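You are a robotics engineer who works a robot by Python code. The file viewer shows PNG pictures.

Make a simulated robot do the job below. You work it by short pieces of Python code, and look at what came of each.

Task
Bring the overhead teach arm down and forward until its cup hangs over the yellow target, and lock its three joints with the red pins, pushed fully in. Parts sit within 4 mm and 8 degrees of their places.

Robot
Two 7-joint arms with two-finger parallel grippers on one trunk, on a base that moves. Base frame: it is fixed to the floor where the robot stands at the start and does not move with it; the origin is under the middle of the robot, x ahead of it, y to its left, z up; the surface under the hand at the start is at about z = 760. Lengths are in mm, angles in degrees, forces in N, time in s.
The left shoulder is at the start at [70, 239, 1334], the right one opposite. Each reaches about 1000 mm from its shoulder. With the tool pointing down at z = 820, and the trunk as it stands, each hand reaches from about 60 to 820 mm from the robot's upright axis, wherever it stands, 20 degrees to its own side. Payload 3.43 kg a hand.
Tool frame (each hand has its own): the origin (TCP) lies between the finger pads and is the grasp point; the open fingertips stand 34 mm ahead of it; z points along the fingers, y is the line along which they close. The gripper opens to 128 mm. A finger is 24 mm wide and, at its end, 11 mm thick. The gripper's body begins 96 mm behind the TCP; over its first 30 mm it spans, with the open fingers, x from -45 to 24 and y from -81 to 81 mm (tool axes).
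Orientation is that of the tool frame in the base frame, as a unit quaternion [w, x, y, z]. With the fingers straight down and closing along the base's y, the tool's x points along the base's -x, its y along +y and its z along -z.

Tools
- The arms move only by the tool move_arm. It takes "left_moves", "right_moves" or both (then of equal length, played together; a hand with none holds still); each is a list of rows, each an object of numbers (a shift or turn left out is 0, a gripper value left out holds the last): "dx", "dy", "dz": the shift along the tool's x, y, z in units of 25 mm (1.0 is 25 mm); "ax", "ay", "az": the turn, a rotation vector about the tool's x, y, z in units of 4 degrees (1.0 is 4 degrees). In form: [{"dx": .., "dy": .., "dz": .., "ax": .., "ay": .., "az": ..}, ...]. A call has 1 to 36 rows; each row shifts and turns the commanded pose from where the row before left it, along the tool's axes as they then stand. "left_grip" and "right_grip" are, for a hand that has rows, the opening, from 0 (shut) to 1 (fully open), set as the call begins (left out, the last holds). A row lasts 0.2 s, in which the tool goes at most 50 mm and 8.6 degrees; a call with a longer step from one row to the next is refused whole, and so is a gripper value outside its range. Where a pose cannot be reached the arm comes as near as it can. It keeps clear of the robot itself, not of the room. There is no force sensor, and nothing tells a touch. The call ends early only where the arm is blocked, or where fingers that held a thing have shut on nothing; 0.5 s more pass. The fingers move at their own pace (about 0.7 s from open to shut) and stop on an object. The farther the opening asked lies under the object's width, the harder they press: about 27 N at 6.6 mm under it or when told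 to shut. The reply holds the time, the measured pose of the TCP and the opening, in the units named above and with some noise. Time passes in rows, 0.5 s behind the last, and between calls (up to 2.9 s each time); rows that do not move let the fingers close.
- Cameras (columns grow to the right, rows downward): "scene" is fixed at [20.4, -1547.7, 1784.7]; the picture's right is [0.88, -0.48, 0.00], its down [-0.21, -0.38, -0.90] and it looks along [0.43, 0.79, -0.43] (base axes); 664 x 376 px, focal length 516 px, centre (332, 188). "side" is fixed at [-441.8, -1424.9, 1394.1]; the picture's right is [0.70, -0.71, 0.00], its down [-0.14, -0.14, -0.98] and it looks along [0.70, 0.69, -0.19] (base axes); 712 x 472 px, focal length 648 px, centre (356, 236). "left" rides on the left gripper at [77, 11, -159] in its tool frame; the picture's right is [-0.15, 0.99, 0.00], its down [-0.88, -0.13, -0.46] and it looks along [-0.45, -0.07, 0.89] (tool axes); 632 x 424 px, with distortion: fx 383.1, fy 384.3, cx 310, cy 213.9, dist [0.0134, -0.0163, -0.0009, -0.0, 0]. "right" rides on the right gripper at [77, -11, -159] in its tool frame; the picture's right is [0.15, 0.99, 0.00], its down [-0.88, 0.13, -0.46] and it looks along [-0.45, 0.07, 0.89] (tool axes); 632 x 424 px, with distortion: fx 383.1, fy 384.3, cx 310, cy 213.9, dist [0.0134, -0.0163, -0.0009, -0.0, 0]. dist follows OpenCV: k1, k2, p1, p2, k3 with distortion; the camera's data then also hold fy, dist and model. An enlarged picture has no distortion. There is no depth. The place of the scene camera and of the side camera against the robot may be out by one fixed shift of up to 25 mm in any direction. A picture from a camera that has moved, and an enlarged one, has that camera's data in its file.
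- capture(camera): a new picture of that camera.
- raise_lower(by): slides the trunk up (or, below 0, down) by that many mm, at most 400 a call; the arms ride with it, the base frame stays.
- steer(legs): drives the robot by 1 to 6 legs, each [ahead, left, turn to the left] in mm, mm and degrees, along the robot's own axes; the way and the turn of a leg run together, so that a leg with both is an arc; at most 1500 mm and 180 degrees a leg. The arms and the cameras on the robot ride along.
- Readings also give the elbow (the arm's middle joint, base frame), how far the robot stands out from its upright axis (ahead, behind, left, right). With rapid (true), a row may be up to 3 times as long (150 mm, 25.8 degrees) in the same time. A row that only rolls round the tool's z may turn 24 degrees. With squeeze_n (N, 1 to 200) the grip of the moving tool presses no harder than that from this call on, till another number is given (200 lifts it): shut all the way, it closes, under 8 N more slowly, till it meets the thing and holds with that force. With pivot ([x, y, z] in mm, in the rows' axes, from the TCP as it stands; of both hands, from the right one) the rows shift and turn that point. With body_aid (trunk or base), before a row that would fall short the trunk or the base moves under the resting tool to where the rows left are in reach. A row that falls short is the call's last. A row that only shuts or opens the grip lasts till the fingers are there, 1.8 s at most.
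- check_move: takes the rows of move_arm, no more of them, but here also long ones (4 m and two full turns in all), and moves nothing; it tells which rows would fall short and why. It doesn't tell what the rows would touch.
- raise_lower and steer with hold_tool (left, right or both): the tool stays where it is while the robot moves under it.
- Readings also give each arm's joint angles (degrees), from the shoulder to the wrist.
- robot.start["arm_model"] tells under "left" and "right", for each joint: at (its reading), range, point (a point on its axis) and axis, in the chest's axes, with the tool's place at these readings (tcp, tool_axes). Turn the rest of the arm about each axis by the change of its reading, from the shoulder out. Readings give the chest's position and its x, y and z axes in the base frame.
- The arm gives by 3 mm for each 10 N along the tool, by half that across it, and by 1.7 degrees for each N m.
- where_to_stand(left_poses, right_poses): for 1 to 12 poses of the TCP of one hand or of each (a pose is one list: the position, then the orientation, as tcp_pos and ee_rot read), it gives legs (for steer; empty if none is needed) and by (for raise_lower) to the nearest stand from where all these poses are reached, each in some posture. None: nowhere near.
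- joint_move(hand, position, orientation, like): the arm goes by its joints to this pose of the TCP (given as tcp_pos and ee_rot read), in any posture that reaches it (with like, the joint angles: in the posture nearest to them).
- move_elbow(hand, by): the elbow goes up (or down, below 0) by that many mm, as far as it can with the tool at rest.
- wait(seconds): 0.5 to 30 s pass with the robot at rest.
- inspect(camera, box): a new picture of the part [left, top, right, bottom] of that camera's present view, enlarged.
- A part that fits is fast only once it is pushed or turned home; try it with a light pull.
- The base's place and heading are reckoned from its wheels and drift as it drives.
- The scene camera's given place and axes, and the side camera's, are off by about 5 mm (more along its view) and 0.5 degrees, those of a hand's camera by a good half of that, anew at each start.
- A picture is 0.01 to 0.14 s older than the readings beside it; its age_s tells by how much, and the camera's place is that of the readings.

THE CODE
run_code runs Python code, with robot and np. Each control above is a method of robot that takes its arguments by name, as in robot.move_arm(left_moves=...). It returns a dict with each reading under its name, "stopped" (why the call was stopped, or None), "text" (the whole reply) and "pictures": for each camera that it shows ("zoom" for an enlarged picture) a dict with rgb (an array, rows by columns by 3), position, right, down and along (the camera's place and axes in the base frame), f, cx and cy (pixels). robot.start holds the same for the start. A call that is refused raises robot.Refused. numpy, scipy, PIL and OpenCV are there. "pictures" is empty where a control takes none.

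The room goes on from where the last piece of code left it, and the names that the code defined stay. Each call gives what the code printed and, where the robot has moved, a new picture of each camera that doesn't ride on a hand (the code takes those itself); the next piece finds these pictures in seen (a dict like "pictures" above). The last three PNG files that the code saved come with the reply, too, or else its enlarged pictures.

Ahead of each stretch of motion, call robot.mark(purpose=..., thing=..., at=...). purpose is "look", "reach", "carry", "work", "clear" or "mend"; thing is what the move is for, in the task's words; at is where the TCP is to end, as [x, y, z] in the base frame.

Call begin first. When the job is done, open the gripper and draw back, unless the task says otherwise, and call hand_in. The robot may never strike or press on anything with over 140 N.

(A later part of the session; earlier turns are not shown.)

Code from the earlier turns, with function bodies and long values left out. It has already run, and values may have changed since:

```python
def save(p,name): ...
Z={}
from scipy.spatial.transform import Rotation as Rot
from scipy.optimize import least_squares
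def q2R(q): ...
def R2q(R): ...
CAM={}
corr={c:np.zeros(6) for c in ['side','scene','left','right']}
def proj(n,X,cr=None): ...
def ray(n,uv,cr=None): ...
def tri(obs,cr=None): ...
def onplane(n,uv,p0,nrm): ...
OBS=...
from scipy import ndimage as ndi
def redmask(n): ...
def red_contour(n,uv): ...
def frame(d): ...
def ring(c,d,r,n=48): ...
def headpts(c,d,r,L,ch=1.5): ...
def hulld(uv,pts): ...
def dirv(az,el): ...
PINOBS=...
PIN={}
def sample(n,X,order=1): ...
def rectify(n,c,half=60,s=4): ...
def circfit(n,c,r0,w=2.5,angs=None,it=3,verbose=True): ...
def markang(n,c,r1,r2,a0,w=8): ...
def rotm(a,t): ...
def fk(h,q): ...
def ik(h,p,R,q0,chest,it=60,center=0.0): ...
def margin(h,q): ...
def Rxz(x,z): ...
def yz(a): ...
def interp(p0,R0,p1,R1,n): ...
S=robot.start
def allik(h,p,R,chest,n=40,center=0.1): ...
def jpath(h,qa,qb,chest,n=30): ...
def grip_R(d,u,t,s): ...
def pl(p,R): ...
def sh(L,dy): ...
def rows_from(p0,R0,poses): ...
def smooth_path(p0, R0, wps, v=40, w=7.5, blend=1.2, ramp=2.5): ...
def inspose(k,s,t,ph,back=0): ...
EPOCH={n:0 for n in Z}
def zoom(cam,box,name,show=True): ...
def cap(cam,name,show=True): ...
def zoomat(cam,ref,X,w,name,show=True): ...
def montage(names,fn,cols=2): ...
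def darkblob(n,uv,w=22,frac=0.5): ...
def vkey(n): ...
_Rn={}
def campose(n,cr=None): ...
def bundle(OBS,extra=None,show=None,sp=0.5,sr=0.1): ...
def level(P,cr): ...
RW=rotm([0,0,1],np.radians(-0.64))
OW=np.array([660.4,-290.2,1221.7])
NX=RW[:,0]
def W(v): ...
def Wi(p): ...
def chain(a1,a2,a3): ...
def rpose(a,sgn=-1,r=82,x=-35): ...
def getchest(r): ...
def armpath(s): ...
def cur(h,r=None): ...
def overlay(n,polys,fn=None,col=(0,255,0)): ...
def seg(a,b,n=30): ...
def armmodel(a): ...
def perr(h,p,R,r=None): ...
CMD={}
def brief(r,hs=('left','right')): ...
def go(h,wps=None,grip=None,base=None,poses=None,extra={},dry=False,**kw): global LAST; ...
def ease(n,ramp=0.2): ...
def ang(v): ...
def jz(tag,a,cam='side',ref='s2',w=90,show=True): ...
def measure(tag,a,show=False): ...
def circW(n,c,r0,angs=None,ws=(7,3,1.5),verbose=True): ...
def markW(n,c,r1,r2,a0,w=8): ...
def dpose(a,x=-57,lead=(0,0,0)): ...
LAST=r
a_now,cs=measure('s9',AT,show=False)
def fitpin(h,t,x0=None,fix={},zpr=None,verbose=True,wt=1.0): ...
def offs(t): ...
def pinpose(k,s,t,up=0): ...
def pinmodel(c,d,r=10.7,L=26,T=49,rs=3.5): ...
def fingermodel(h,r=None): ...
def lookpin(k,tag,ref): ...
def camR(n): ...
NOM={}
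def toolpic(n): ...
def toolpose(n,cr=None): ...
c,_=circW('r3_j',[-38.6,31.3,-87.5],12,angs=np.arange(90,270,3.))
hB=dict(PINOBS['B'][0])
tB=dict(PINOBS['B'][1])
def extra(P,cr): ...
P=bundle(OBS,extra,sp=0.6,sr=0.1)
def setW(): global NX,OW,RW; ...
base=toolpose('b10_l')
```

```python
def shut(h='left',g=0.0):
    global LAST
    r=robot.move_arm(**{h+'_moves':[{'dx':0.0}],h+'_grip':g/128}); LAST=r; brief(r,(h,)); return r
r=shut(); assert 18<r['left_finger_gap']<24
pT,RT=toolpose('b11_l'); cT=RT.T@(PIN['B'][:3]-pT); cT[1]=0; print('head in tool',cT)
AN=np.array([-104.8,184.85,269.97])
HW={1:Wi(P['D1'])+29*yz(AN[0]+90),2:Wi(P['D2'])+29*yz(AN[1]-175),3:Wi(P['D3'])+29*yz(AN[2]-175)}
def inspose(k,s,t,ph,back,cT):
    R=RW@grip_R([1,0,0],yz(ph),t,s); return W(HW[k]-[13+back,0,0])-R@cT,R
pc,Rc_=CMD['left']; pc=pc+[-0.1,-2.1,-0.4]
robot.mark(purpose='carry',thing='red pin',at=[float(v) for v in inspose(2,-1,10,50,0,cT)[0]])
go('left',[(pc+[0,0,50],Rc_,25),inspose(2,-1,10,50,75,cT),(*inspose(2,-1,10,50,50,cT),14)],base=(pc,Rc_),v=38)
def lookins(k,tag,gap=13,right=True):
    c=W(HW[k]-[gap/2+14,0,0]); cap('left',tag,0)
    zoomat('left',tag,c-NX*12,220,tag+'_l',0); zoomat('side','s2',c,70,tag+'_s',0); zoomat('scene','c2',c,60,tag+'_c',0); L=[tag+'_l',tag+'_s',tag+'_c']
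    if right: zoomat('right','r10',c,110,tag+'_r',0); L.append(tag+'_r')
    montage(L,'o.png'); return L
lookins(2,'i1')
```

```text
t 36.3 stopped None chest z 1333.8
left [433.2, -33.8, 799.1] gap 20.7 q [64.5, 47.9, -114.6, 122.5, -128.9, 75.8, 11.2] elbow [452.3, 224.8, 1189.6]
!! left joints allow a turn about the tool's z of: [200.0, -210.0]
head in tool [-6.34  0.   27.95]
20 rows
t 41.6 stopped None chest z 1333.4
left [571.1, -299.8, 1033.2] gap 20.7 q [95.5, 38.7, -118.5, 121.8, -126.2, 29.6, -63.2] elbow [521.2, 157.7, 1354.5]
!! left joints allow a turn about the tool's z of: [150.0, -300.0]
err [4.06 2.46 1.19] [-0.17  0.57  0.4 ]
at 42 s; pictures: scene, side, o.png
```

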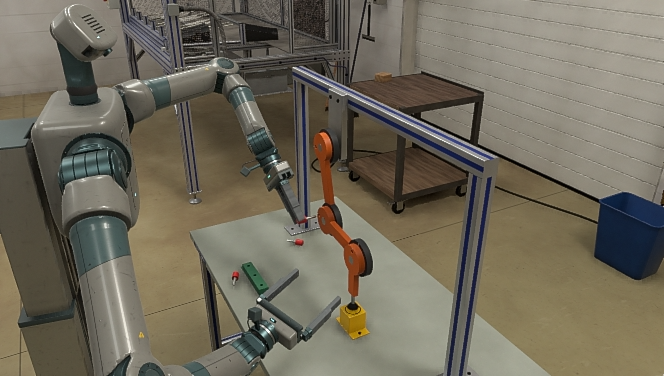

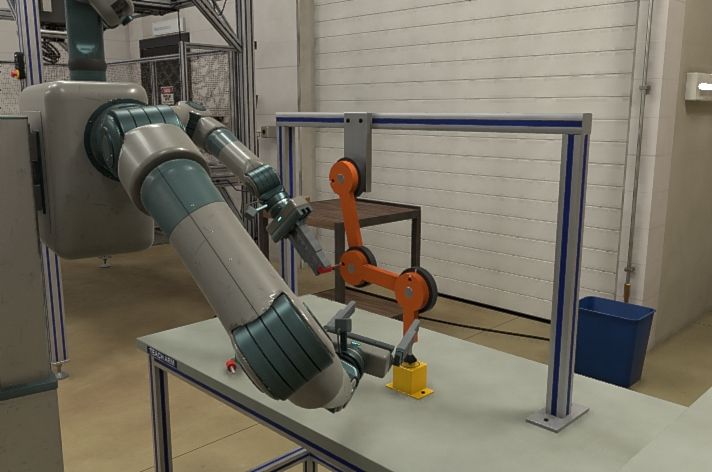

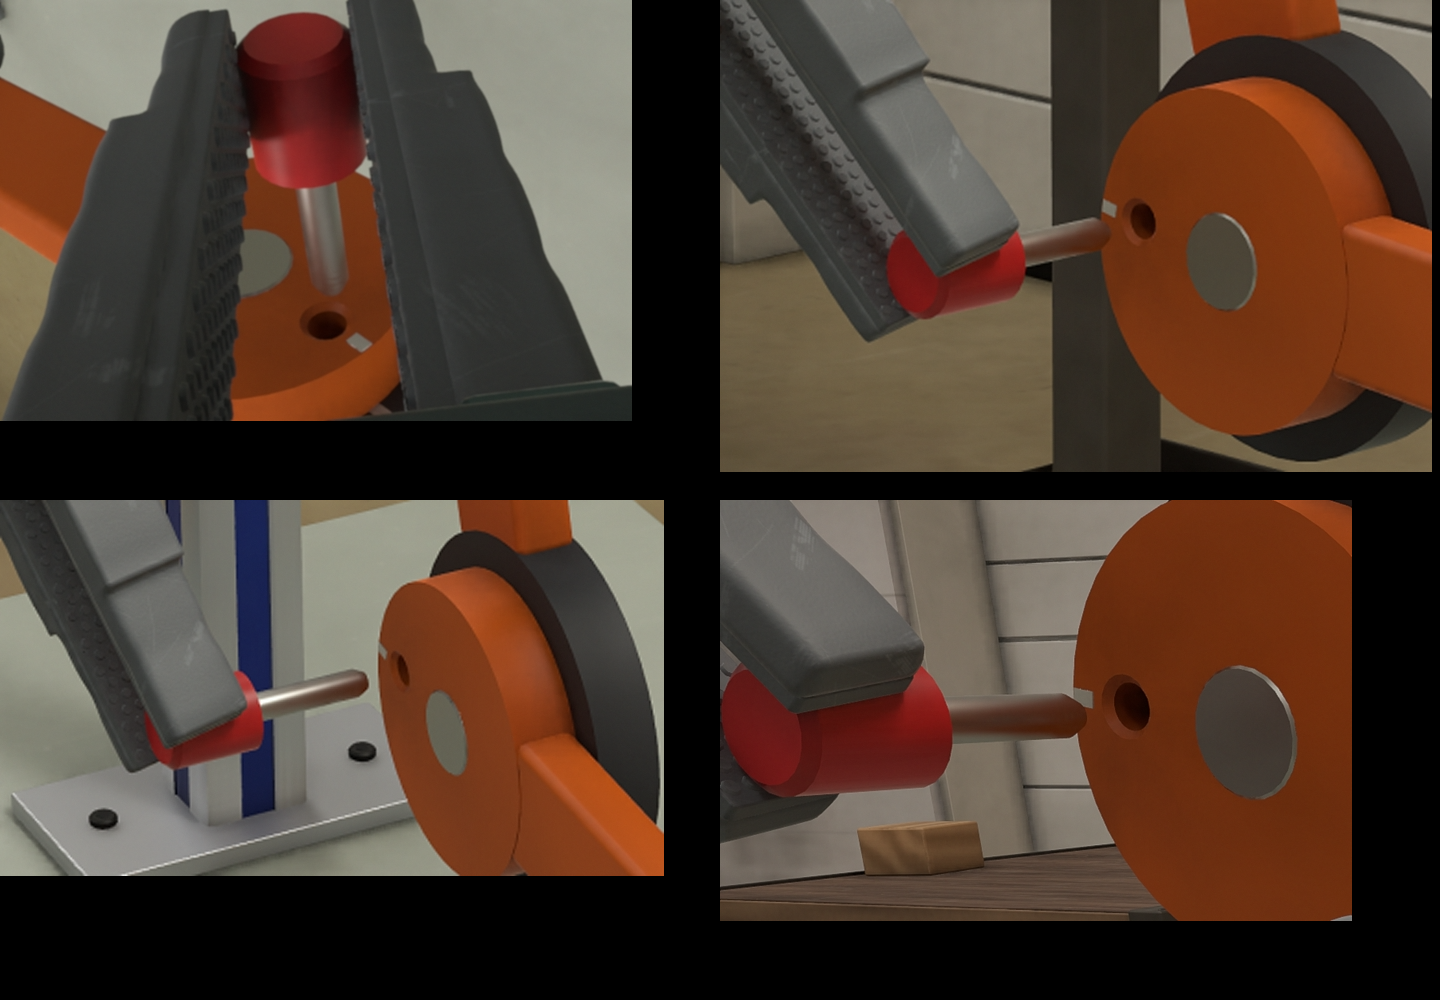

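```python
def edge_search(n,uv,nr,w):
    a=Z[n].setdefault('_f',ndi.gaussian_filter(np.asarray(Z[n]['rgb']).astype(float),(0.7,0.7,0)))
    t=np.arange(-w-2,w+2.01,0.25); pts=uv[:,None,:]+nr[:,None,:]*t[None,:,None]
    Sx=np.stack([ndi.map_coordinates(a[...,i],[pts[...,1],pts[...,0]],order=1,mode='nearest') for i in range(3)],-1)
    G=np.linalg.norm(ndi.gaussian_filter1d(Sx,3,axis=1,order=1),axis=-1)*4; G[:,:8]=0;G[:,-8:]=0
    i=G.argmax(1); ok=(G.max(1)>2.0)&(i>8)&(i<len(t)-9)&(uv>3).all(1)&(uv[:,0]<a.shape[1]-3)&(uv[:,1]<a.shape[0]-3)
    return pts[np.arange(len(uv)),i],ok
def curves2d(n,curves,off=0):
    U=[];N=[]
    for X in curves:
        uv=proj(n,X)+off; tg=np.gradient(uv,axis=0); tg/=np.linalg.norm(tg,axis=1)[:,None]+1e-9; U.append(uv);N.append(tg[:,::-1]*[1,-1])
    return np.vstack(U),np.vstack(N)
def disccurves(k):
    X=np.array([1.,0,0]); o=Wi(P['D%d'%k]); return [W(ring(o,X,42,90)),W(ring(HW[k],X,6.1,48)),W(ring(o-X*0.5,X,12,36))]
def viewoff(n,k,huv):
    off=np.array(huv,float)-proj(n,W(HW[k]))
    for w in (4,2.5,2):
        U,N=curves2d(n,disccurves(k),off); E,ok=edge_search(n,U,N,w)
        s=least_squares(lambda x:((U+x-E)*N).sum(1)[ok],[0,0],loss='cauchy',f_scale=0.5); off=off+s.x
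    return off
def pincurves(n,x):
    c=W(x[:3]); d=RW@dirv(x[3],x[4]); C,_=campose(n); v=c-C; v/=np.linalg.norm(v); a=np.cross(d,v); a/=np.linalg.norm(a); b=np.cross(d,a)
    if b@v>0: b=-b
    t=np.linspace(0.1,np.pi-0.1,24)[:,None]; hid=13+10.8*max(0,(d@v))/np.sqrt(1-(d@v)**2)+2
    out=[seg(c+d*hid+s*x[5]*a,c+d*44+s*x[5]*a,24) for s in(-1,1)]+[seg(c-d*10+s*x[6]*a,c+d*12+s*x[6]*a,14) for s in(-1,1)]
    out+=[c+d*13+x[6]*(np.cos(t)*a+np.sin(t)*b),ring(c-d*13,d,x[6]-2.0,36)]
    return out
def fitheld(k,holes,tips,heads,show=True):
    offs_={n:viewoff(n,k,uv) if uv is not None else np.zeros(2) for n,uv in holes.items()}
    for n in holes:
        if holes[n] is not None: print(n,'off',offs_[n],'hole px',proj(n,W(HW[k]))+offs_[n])
    tip=Wi(tri({n:np.array(uv)-offs_[n] for n,uv in tips.items()})); bk=Wi(tri({n:np.array(uv)-offs_[n] for n,uv in heads.items()})); d=tip-bk
    print('tip-hole',tip-HW[k],'back-hole',bk-HW[k],'len',np.linalg.norm(d)); d/=np.linalg.norm(d)
    x=np.array([*(bk+13*d),np.degrees(np.arctan2(d[1],d[0])),np.degrees(np.arcsin(d[2])),4.0,10.6])
    for w in (6,4,3,2):
        EE={}
        for n in holes:
            U,N=curves2d(n,pincurves(n,x),offs_[n]); E,ok=edge_search(n,U,N,w); EE[n]=(E,N,ok)
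        s=least_squares(lambda x:np.concatenate([((curves2d(n,pincurves(n,x),offs_[n])[0]-E)*N).sum(1)[ok] for n,(E,N,ok) in EE.items()]),x,loss='cauchy',f_scale=0.5); x=s.x
    d=dirv(x[3],x[4]); print('fit',x,'inl',(abs(s.fun)<1).sum(),len(s.fun)); print('head-hole',x[:3]-HW[k],'tip-hole',x[:3]+50*d-HW[k])
    ims=[]
    for n in holes:
        a=np.asarray(Z[n]['rgb']).astype(np.uint8).copy()
        for u,v in curves2d(n,pincurves(n,x)+disccurves(k)+[W(ring(x[:3]+50*d,d,1.8,10))],offs_[n])[0]:
            if 1<=u<a.shape[1]-1 and 1<=v<a.shape[0]-1: a[int(round(v)),int(round(u))]=(0,255,0)
        ims.append(a)
    if show: montage(ims,'o.png')
    return x,offs_
x,OF=fitheld(2,{'i1_l':(325,320),'i1_s':(418,221),'i1_c':(401,168),'i1_r':(406,206)},{'i1_l':(330,291),'i1_s':(387,232),'i1_c':(366,182),'i1_r':(362,716-500)},{'i1_l':(293,42),'i1_s':(193,280),'i1_r':(42,233)})
print(toolpose('i1_l')[0],cur('left')[0])
```

```text
i1_l off [-6.78 -4.56] hole px [326.71 320.34]
i1_s off [0.3  0.42] hole px [418.47 221.92]
i1_c off [0.52 0.69] hole px [399.34 171.39]
i1_r off [ 3.01 -2.62] hole px [405.88 206.66]
tip-hole [-9.19  1.44 -1.23] back-hole [-71.47   1.82  -1.57] len 62.28880130124054
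fit [ -78.5   -25.91 -208.31   -0.02   -0.42    4.07   10.95] inl 322 404
head-hole [-58.98   1.75  -0.71] tip-hole [-8.98  1.73 -1.08]
[ 569.54 -300.55 1033.2 ] [ 571.1 -299.8 1033.2]
at 42 s; pictures: o.png
```

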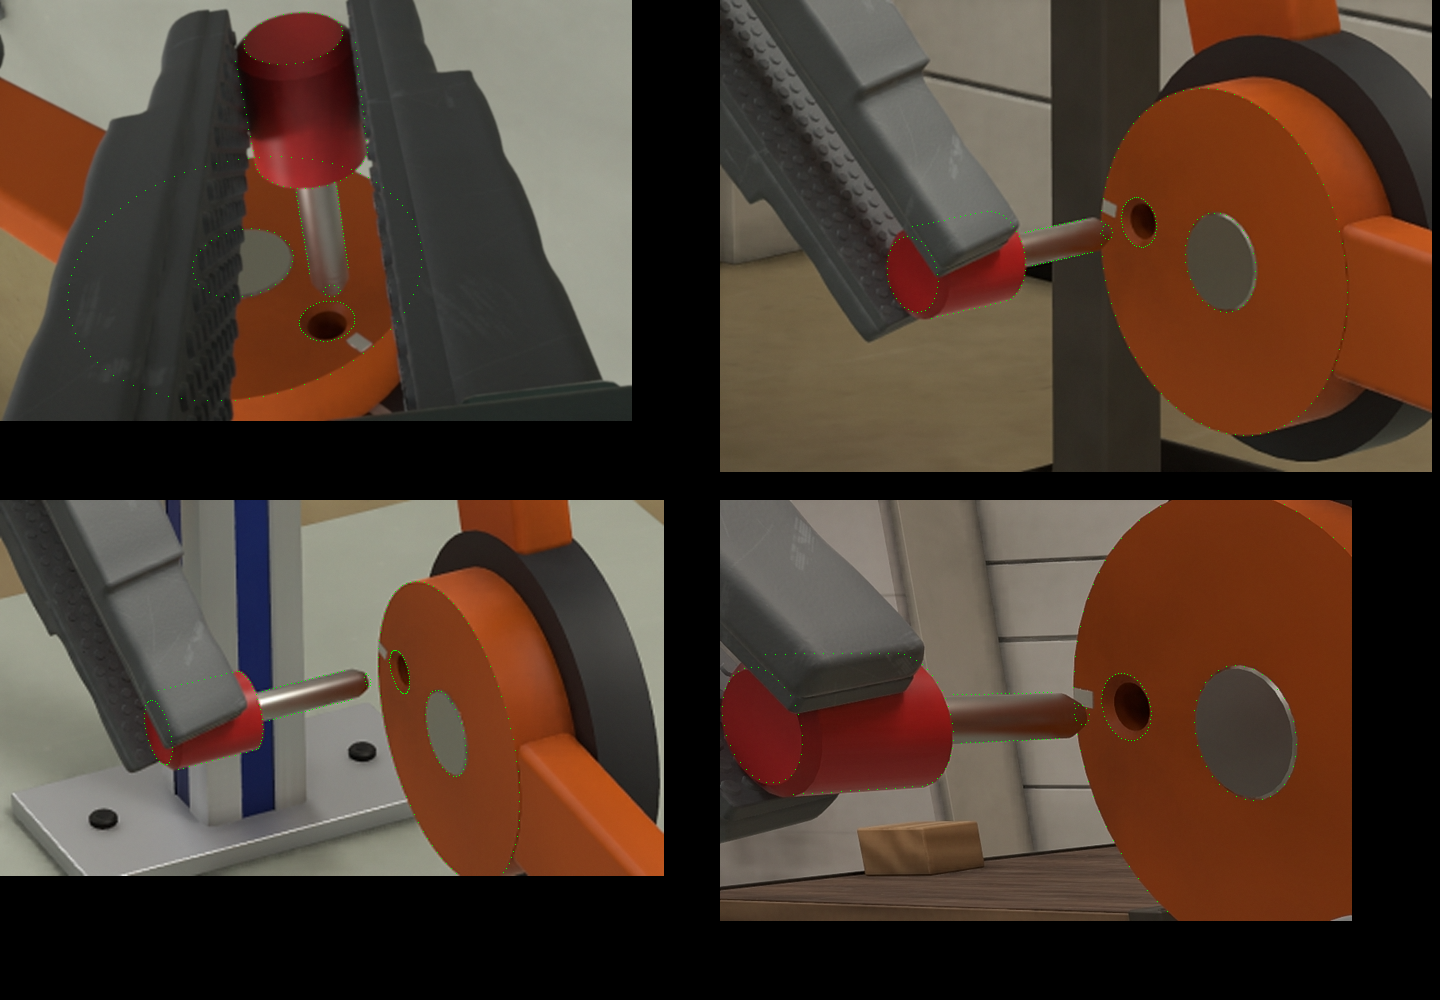

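```python
def aligned(k,x,n):
    # commanded pose, as a function of the head's remaining gap to the face, that puts the pin on the hole's axis
    pt,Rt=toolpose(n); c=W(x[:3]); d=RW@dirv(x[3],x[4]); ax=np.cross(d,NX); dR=Rot.from_rotvec(ax).as_matrix()
    return (pt,Rt),(lambda gap:(W(HW[k]-[13+gap,0,0])+dR@(pt-c),dR@Rt))
base,AL=aligned(2,x,'i1_l')
robot.mark(purpose='work',thing='red pin',at=[float(v) for v in AL(0)[0]])
go('left',[(*AL(39),4),(*AL(12),6)],base=base,ramp=2)
def check(k,tag,gap,right=True):
    L=lookins(k,tag,gap=gap-20,right=right); x=np.array([*(HW[k]-[13+gap,0,0]),0,0,4,11]); ims=[]
    for n in L:
        off=viewoff(n,k,proj(n,W(HW[k]))+OF.get([m for m in OF if m[-1]==n[-1]][0],0)*(n[-1]!='l')); a=np.asarray(Z[n]['rgb']).astype(np.uint8).copy()
        for u,v in curves2d(n,pincurves(n,x)[2:]+disccurves(k)[::2],off)[0]:
            if 1<=u<a.shape[1]-1 and 1<=v<a.shape[0]-1: a[int(round(v)),int(round(u))]=(0,255,0)
        ims.append(a)
    montage(ims,'o.png'); print('tool(pic)-cmd',toolpose(L[0])[0]-CMD['left'][0])
check(2,'i2',12)
```

```text
9 rows
t 43.8 stopped None chest z 1333.0
left [603.9, -302.9, 1034.6] gap 20.7 q [98.7, 36.6, -122.1, 116.3, -120.1, 24.8, -68.2] elbow [523.8, 146.7, 1371.2]
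!! left joints allow a turn about the tool's z of: [150.0, -270.0]
err [ 0.56 -0.32  0.79] [ 0.2  -0.37  0.15]
tool(pic)-cmd [ 0.11 -0.76  0.  ]
at 44 s; pictures: scene, side, o.png
```

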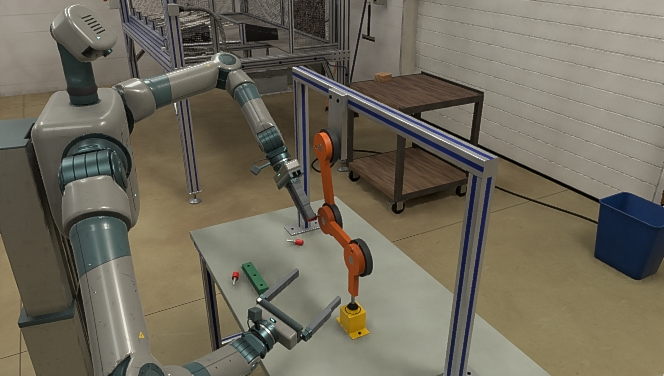

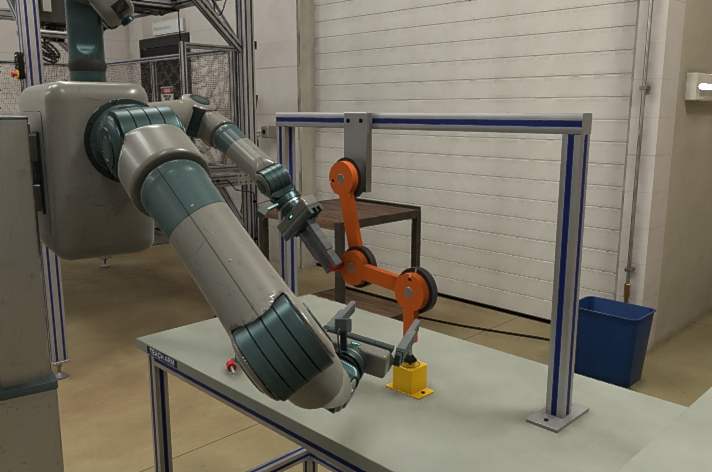

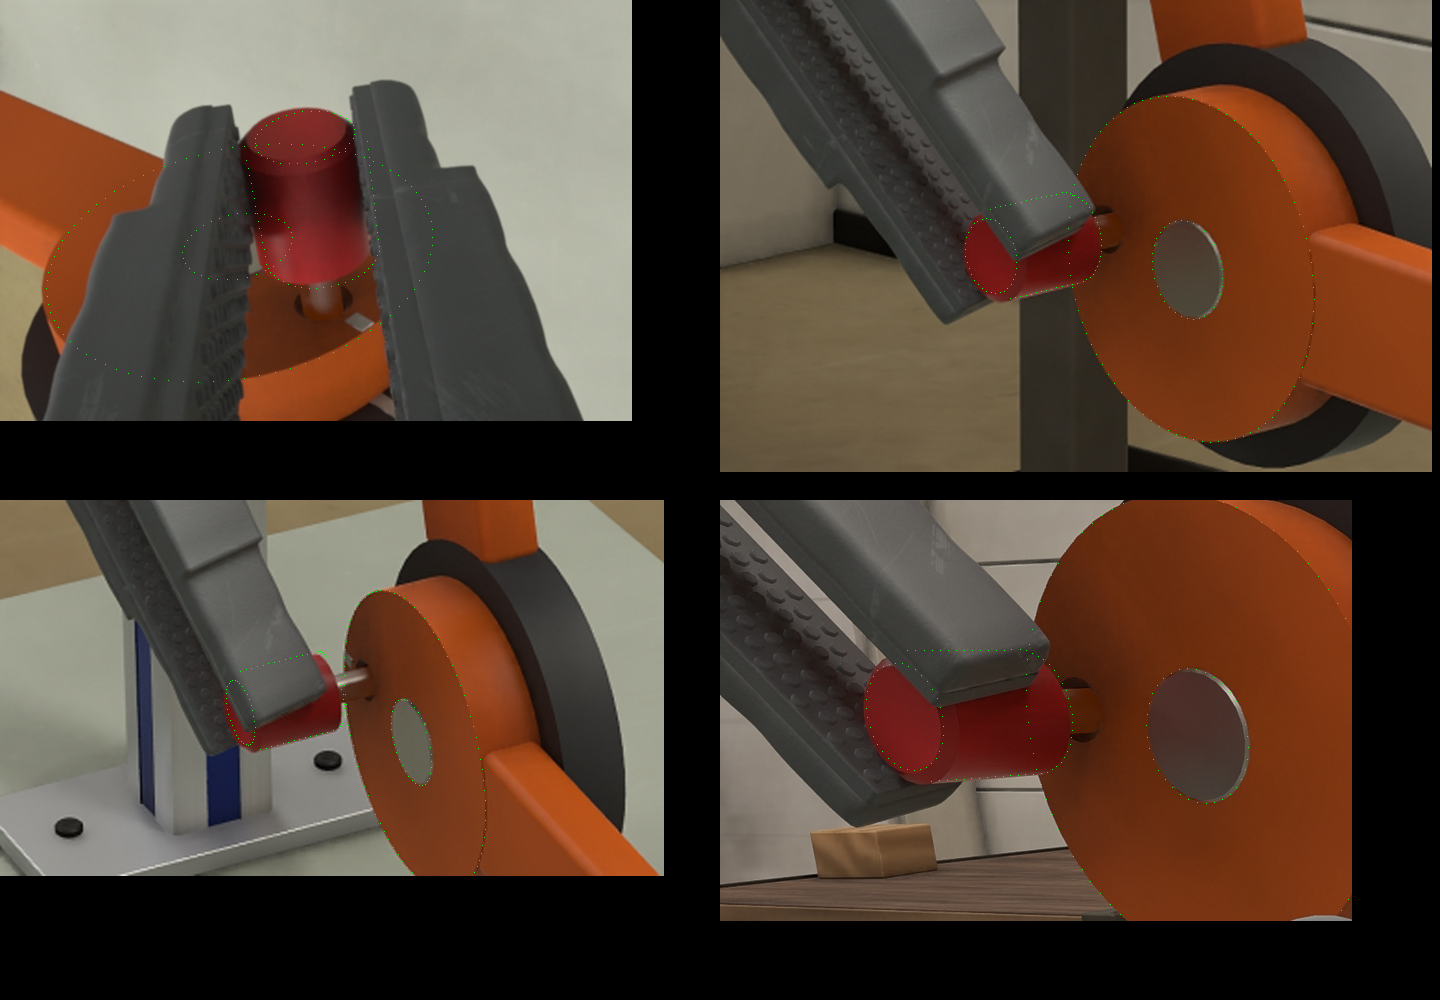

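```python
go('left',[(*AL(-5),5)],base=CMD['left'],ramp=2)
def gapfit(k,tag,g0,views='scr'):
    res={}
    for v in views:
        n=tag+'_'+v
        if n not in Z: continue
        off=viewoff(n,k,proj(n,W(HW[k]))+OF.get([m for m in OF if m[-1]==v][0],0)); g=g0
        mk=lambda g:pincurves(n,np.array([*(HW[k]-[13+g,0,0]),0,0,4,11]))[4:]
        for w in (8,4,2.5):
            U,N=curves2d(n,mk(g),off); E,ok=edge_search(n,U,N,w)
            s=least_squares(lambda x:((curves2d(n,mk(x[0]),off)[0]-E)*N).sum(1)[ok],[g+1e-3],loss='cauchy',f_scale=0.7,diff_step=None,x_scale=1.0); g=s.x[0]
        res[v]=(round(float(g),2),int((abs(s.fun)<1.5).sum()))
    print('gap',res)
check(2,'i3',0); gapfit(2,'i3',1)
```

```text
6 rows
t 45.2 stopped None chest z 1334.2
left [617.1, -302.3, 1034.2] gap 20.7 q [100.2, 35.4, -124.3, 113.5, -115.1, 21.8, -72.4] elbow [526.0, 139.6, 1380.0]
!! left joints allow a turn about the tool's z of: [150.0, -270.0]
err [-3.24  0.42  0.39] [ 0.25 -0.01 -0.23]
tool(pic)-cmd [-4.61 -0.82  0.27]
gap {'s': (-0.34, 40), 'c': (-0.12, 44), 'r': (-0.25, 45)}
at 45 s; pictures: scene, side, o.png
```

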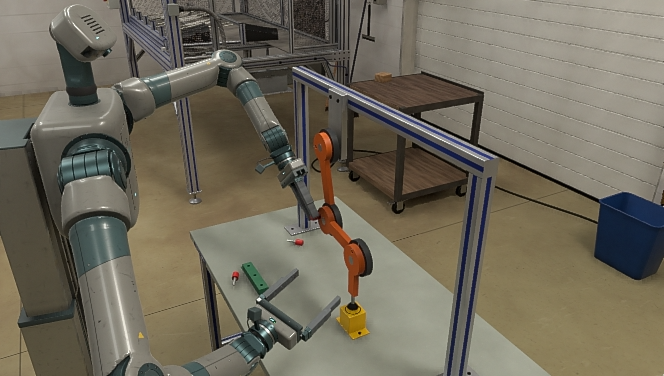

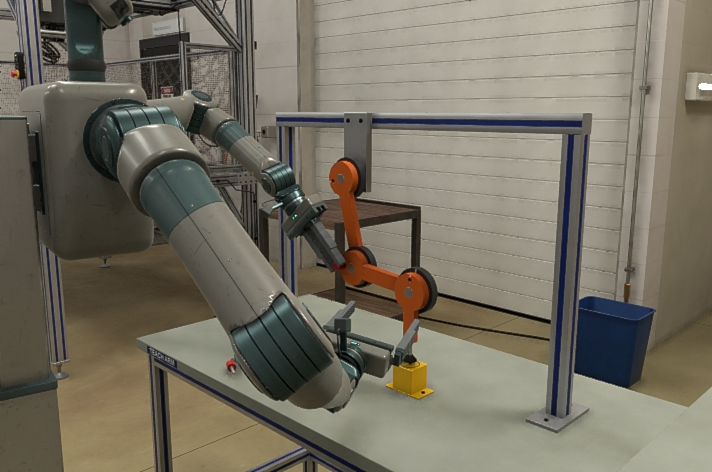

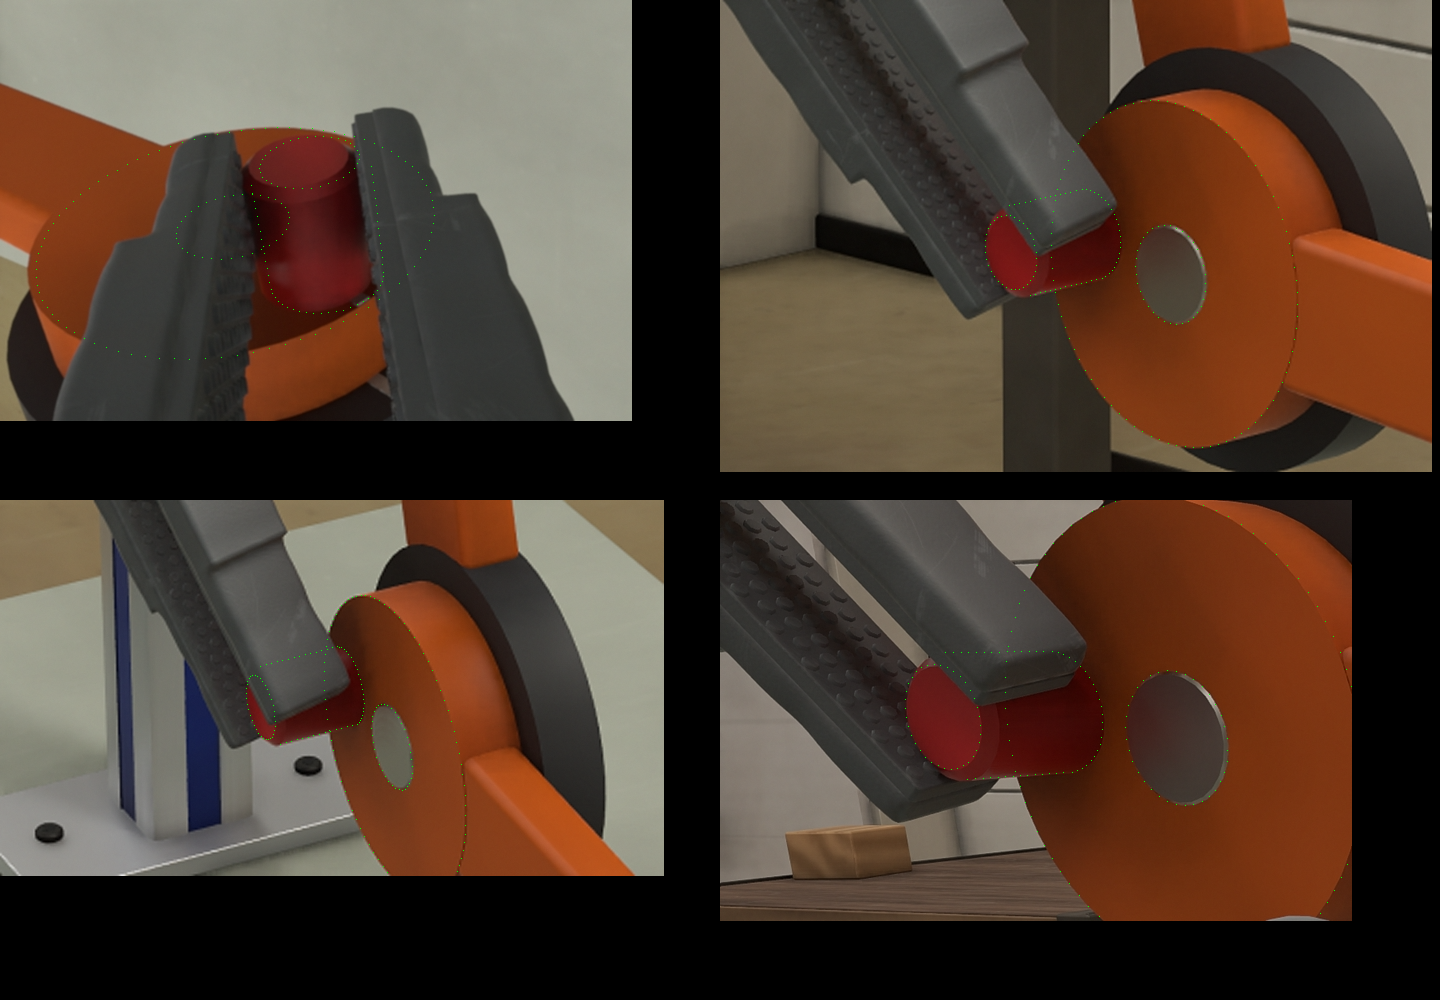

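```python
go('left',[(*AL(2.2),5)],base=CMD['left'],ramp=1.5)
check(2,'i4',0); gapfit(2,'i4',0.7)
```

```text
3 rows
t 46.2 stopped None chest z 1333.6
left [614.6, -303.2, 1034.1] gap 20.7 q [99.0, 36.2, -122.7, 114.7, -118.2, 23.6, -70.3] elbow [524.0, 142.4, 1372.1]
!! left joints allow a turn about the tool's z of: [150.0, -270.0]
err [ 1.46 -0.54  0.29] [ 0.11 -0.52  0.07]
tool(pic)-cmd [-0.51  0.2  -0.19]
gap {'s': (2.73, 30), 'c': (2.96, 36), 'r': (2.62, 33)}
at 46 s; pictures: scene, side, o.png
```

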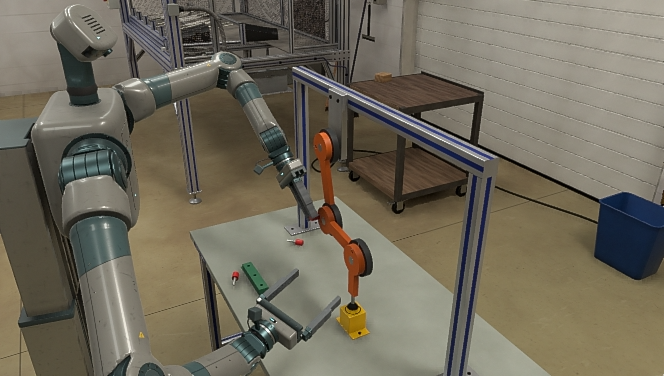

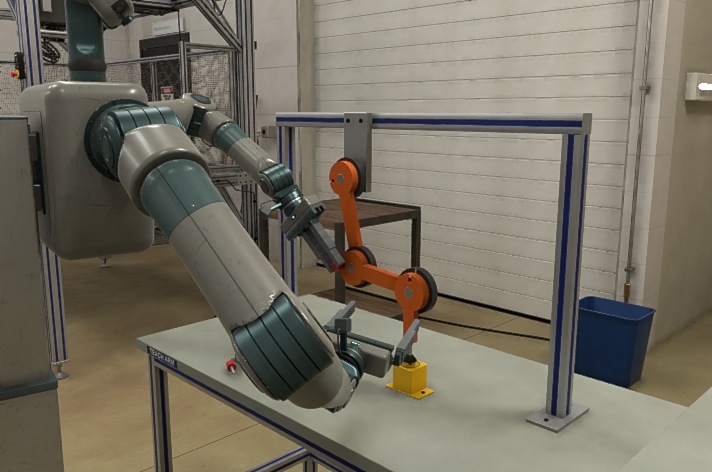

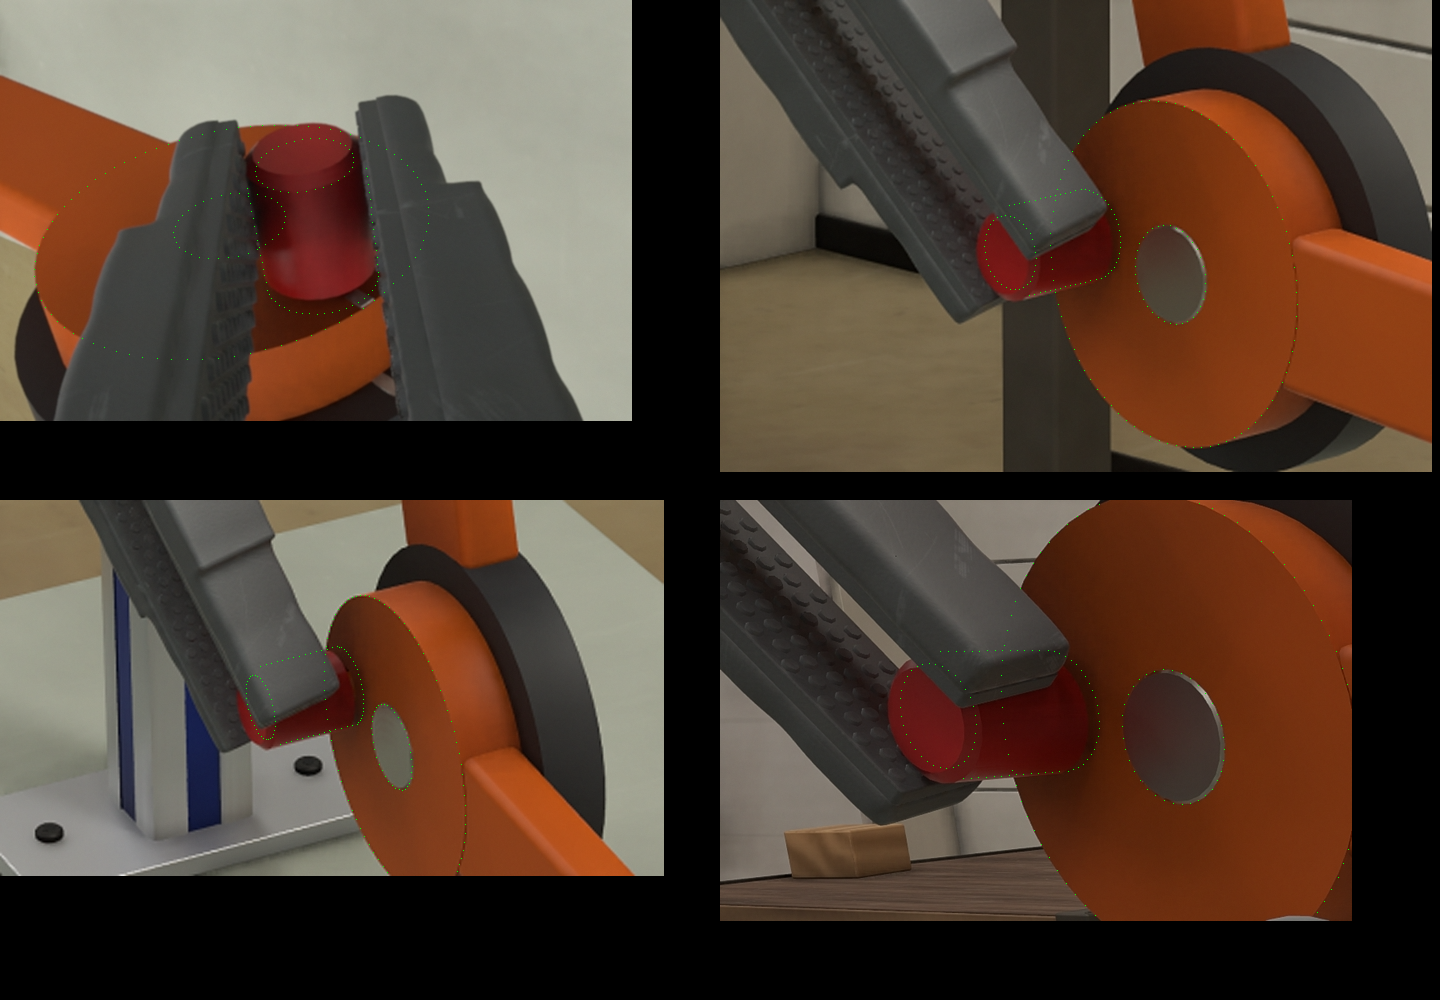

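```python
go('left',[(*AL(-12),5)],base=CMD['left'],ramp=1.5)
check(2,'i5',0); gapfit(2,'i5',0)
go('left',[(*AL(0.8),5)],base=CMD['left'],ramp=1.5)
check(2,'i6',0); gapfit(2,'i6',0.5)
```

```text
5 rows
t 47.4 stopped None chest z 1332.0
left [617.3, -302.1, 1035.0] gap 20.7 q [101.0, 34.9, -125.7, 112.5, -111.8, 20.0, -75.4] elbow [528.5, 133.4, 1386.6]
!! left joints allow a turn about the tool's z of: [150.0, -270.0]
err [-10.04   0.68   1.19] [ 0.14  0.55 -0.69]
tool(pic)-cmd [-9.75  0.38 -0.81]
gap {'s': (-0.2, 40), 'c': (0.06, 41), 'r': (-0.13, 37)}
5 rows
t 48.9 stopped None chest z 1332.3
left [613.7, -302.8, 1033.1] gap 20.7 q [99.0, 36.2, -122.6, 114.5, -117.4, 23.4, -71.1] elbow [523.2, 143.7, 1372.7]
!! left joints allow a turn about the tool's z of: [150.0, -270.0]
err [-0.84 -0.13 -0.71] [ 0.11 -0.34 -0.12]
tool(pic)-cmd [-0.95 -0.05 -1.49]
gap {'s': (1.55, 35), 'c': (2.05, 41), 'r': (1.61, 35)}
at 49 s; pictures: scene, side, o.png
```

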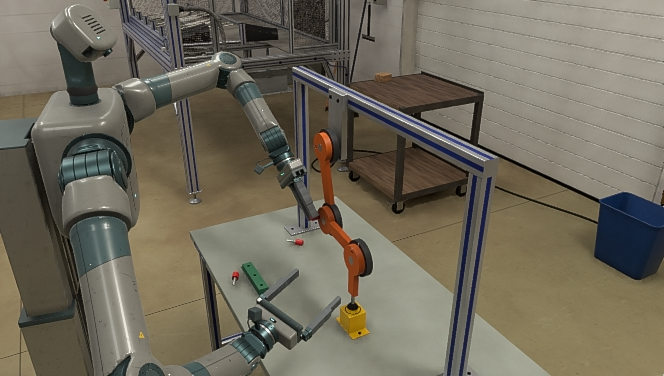

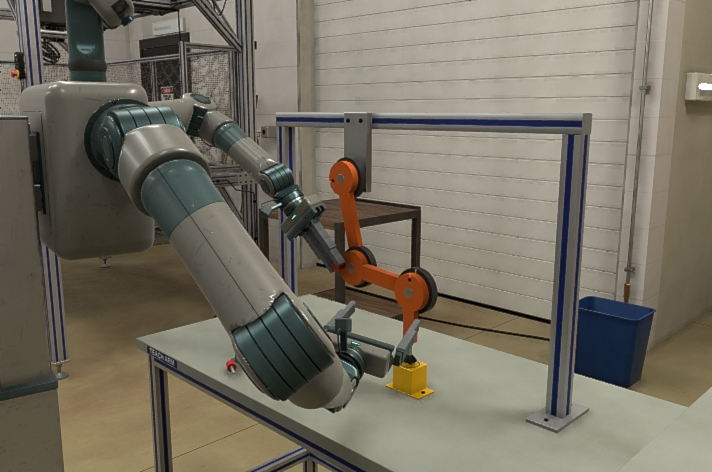

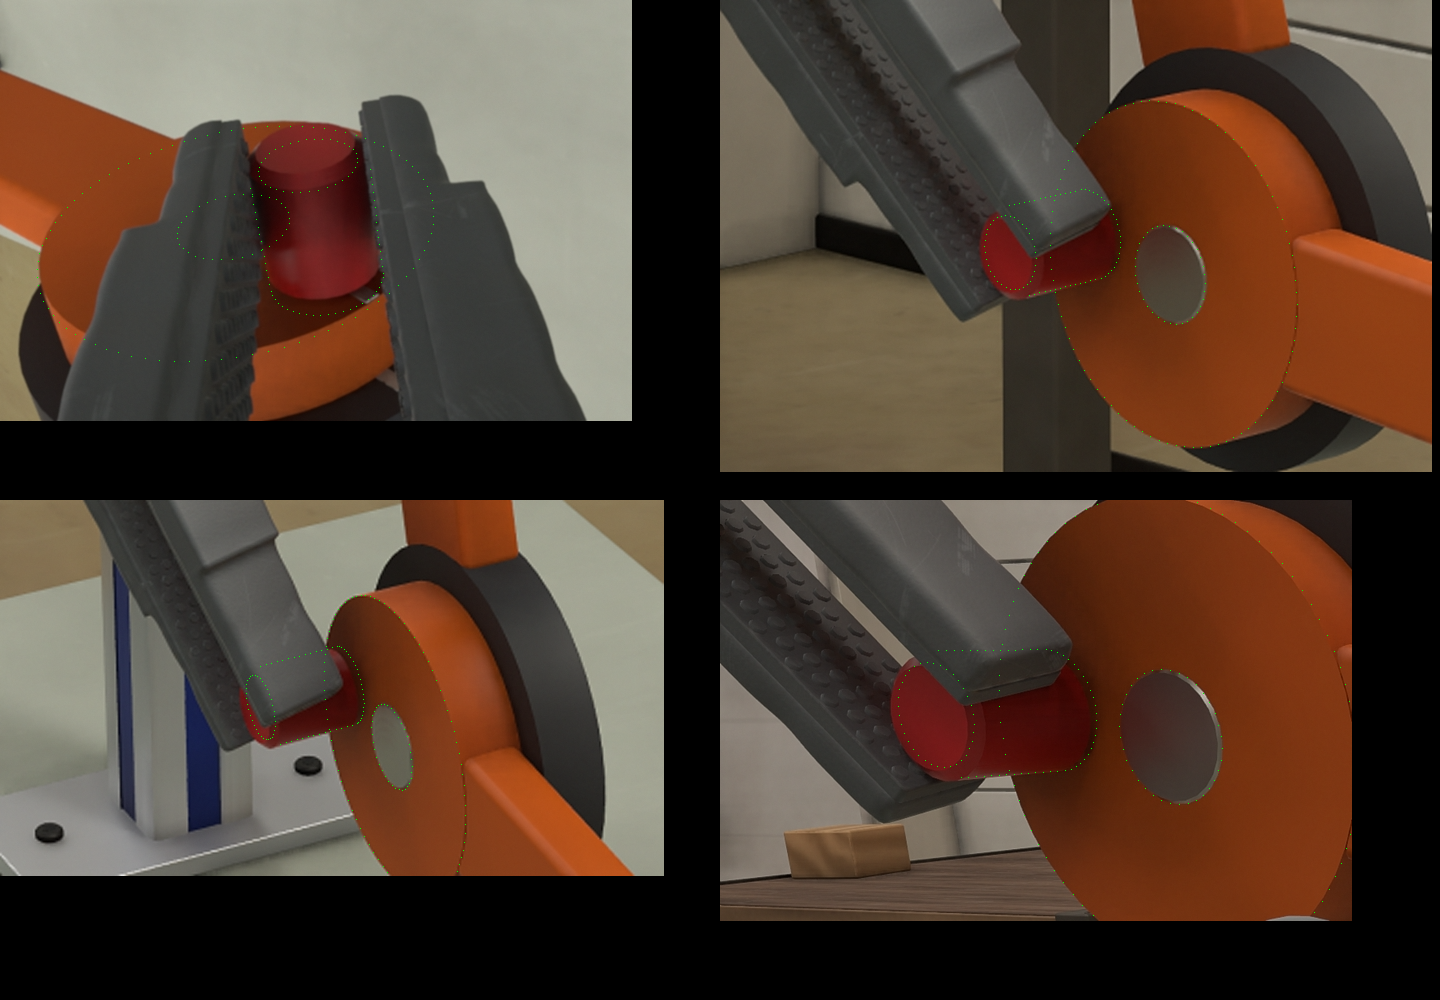

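```python
go('left',[(*AL(-3.5),3)],base=CMD['left'],ramp=1.5)
def boxpts(lo,hi,st=12):
    g=[np.linspace(l,h,max(2,int(np.ceil((h-l)/st))+1)) for l,h in zip(lo,hi)]; return np.stack(np.meshgrid(*g),-1).reshape(-1,3)
def handparts(gap,cy=11,held=None):
    g=gap/2; D={'fing':np.vstack([boxpts((-12,min(s*g,s*(g+11)),-4),(12,max(s*g,s*(g+11)),34),6) for s in(-1,1)]+[boxpts((-12,min(s*g,s*(g+17)),-96),(12,max(s*g,s*(g+17)),-4)) for s in(-1,1)]),
    'body':boxpts((-47,-81,-145),(26,81,-96),15),'cam':boxpts((55,cy-22,-200),(108,cy+22,-150),15),
    'wrist':np.vstack([ring([0,0,z],[0,0,1],r,16) for z,r in[(-160,45),(-190,50),(-215,65),(-240,68),(-270,60),(-290,30)]])}
    if held is not None: c,d=held; D['pin']=np.vstack([ring(c+d*t,d,r,8) for t,r in[(-13,11),(13,11),(30,4),(50,2)]])
    return D
def sdbox(p,lo,hi):
    q=np.maximum(np.array(lo)-p,p-np.array(hi)); return np.linalg.norm(np.maximum(q,0),axis=-1)+np.minimum(q.max(-1),0)
def sdcap(p,a,b,r):
    a=np.array(a,float);d=np.array(b,float)-a; t=np.clip((p-a)@d/(d@d+1e-9),0,1); return np.linalg.norm(p-a-t[:,None]*d,axis=1)-r
def sdslab(p,a,b,r,x0,x1):
    e=sdcap(p[:,1:],a[1:],b[1:],r); f=np.maximum(x0-p[:,0],p[:,0]-x1); return np.hypot(np.maximum(e,0),np.maximum(f,0))+np.minimum(np.maximum(e,f),0)
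SEATED=[2]
def obstacles(p):
    w=Wi(p); j2,j3,c=chain(*AN); o=np.zeros(3); D={}
    D['arm']=np.min([sdslab(w,o,o,42,0,18),sdslab(w,o,o,52,19,38),sdslab(w,o,j2,17,0,18),sdslab(w,j2,j2,52,0,18),sdslab(w,j2,j2,42,-19.5,0),sdslab(w,j2,j3,17,-19.5,0),sdslab(w,j3,j3,52,-19.5,0),sdslab(w,j3,j3,42,-38.5,-20),sdslab(w,j3,c,17,-38.5,-20),sdbox(w,(38,-38,-42),(70,38,175))],0)
    D['gantry']=np.min([sdbox(w,(68,300,-460),(110,342,175)),sdbox(w,(68,-581,-460),(110,-539,175)),sdbox(w,(68,-600,125),(110,360,175))],0)
    D['foot']=sdbox(w,(17,285,-470),(160,356,-448)); D['table']=sdbox(p,(350,-1000,700),(950,150,761))
    D['green']=sdbox(p,(443.3,-291,760),(475.8,-129.5,786)); D['target']=sdbox(p,(600,-576,760),(657,-519,822))
    for k in SEATED: D['pin%d'%k]=sdslab(w,HW[k],HW[k],11,HW[k][0]-26,HW[k][0])
    pr,Rr=cur('right'); t=(p-pr)@Rr
    D['rhand']=np.min([sdbox(t,(-12,-81,-96),(12,81,34)),sdbox(t,(-47,-81,-145),(26,81,-96)),sdbox(t,(40,-35,-200),(108,12,-150)),sdcap(t,(0,0,-150),(0,0,-240),65)],0)
    return D
def clearance(poses,gap,held=None,thr=45):
    parts=handparts(gap,held=held); best={}; q=LAST['left_joint angles']; ch=getchest(LAST); mm=999; m6=999
    for i,(p,R) in enumerate(poses):
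        q,e,pts=ik('left',p,R,q,ch,it=25); mm=min(mm,margin('left',q)); m6=min(m6,abs(q[5]))
        PP={k:(p+v@R.T,0) for k,v in parts.items()}; PP['forearm']=(seg(pts[3],pts[5],10),58)
        for k,(X,r) in PP.items():
            for o,d in obstacles(X).items():
                if d.min()-r<best.get((k,o),(1e9,))[0]: best[(k,o)]=(round(float(d.min()-r),1),i)
    print(len(poses),'rows; margin',round(mm),'min q6',round(m6),'end q',q.round()); print({k:v for k,v in best.items() if v[0]<thr})
pc,Rc_=CMD['left']; u=RW@yz(50)
wC=[(pc-NX*25+u*35,Rc_,18),(pinpose('C',-1,10,130)[0]+[-45,-45,0],pinpose('C',-1,10)[1]),(*pinpose('C',-1,10,55),28)]
posesC=[(pc,Rc_)]+smooth_path(pc,Rc_,wC,v=40); clearance(posesC+[pinpose('C',-1,10)],46)
wC2=[wC[0],pinpose('C',-1,10,55)]
posesC2=[(pc,Rc_)]+smooth_path(pc,Rc_,wC2,v=40); clearance(posesC2+[pinpose('C',-1,10)],46)
check(2,'i7',0); gapfit(2,'i7',0)
```

```text
3 rows
t 49.7 stopped None chest z 1333.0
left [616.9, -304.0, 1033.4] gap 20.7 q [99.6, 35.8, -123.5, 113.7, -115.5, 22.4, -72.6] elbow [524.8, 142.0, 1378.7]
!! left joints allow a turn about the tool's z of: [150.0, -270.0]
err [-1.94 -1.29 -0.41] [ 0.11 -0.13 -0.2 ]
29 rows; margin 22 min q6 21 end q [  73.   30. -111.   69.  -93.   68.    7.]
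{('fing', 'arm'): (4.3, 0), ('fing', 'foot'): (39.2, 28), ('fing', 'table'): (1.6, 28), ('fing', 'pin2'): (10.8, 0), ('body', 'arm'): (12.0, 0), ('body', 'gantry'): (14.0, 28), ('cam', 'arm'): (20.9, 18), ('wrist', 'arm'): (21.4, 21), ('forearm', 'arm'): (31.0, 21), ('forearm', 'gantry'): (31.4, 27)}
26 rows; margin 23 min q6 21 end q [  73.   30. -111.   69.  -93.   68.    7.]
{('fing', 'arm'): (4.3, 0), ('fing', 'foot'): (39.2, 25), ('fing', 'table'): (1.6, 25), ('fing', 'pin2'): (10.8, 0), ('body', 'arm'): (12.0, 0), ('body', 'gantry'): (14.0, 25), ('forearm', 'gantry'): (31.5, 24)}
tool(pic)-cmd [-3.49  0.06 -0.4 ]
gap {'s': (-0.56, 39), 'c': (-0.07, 44), 'r': (-0.33, 37)}
at 50 s; pictures: scene, side, o.png
```

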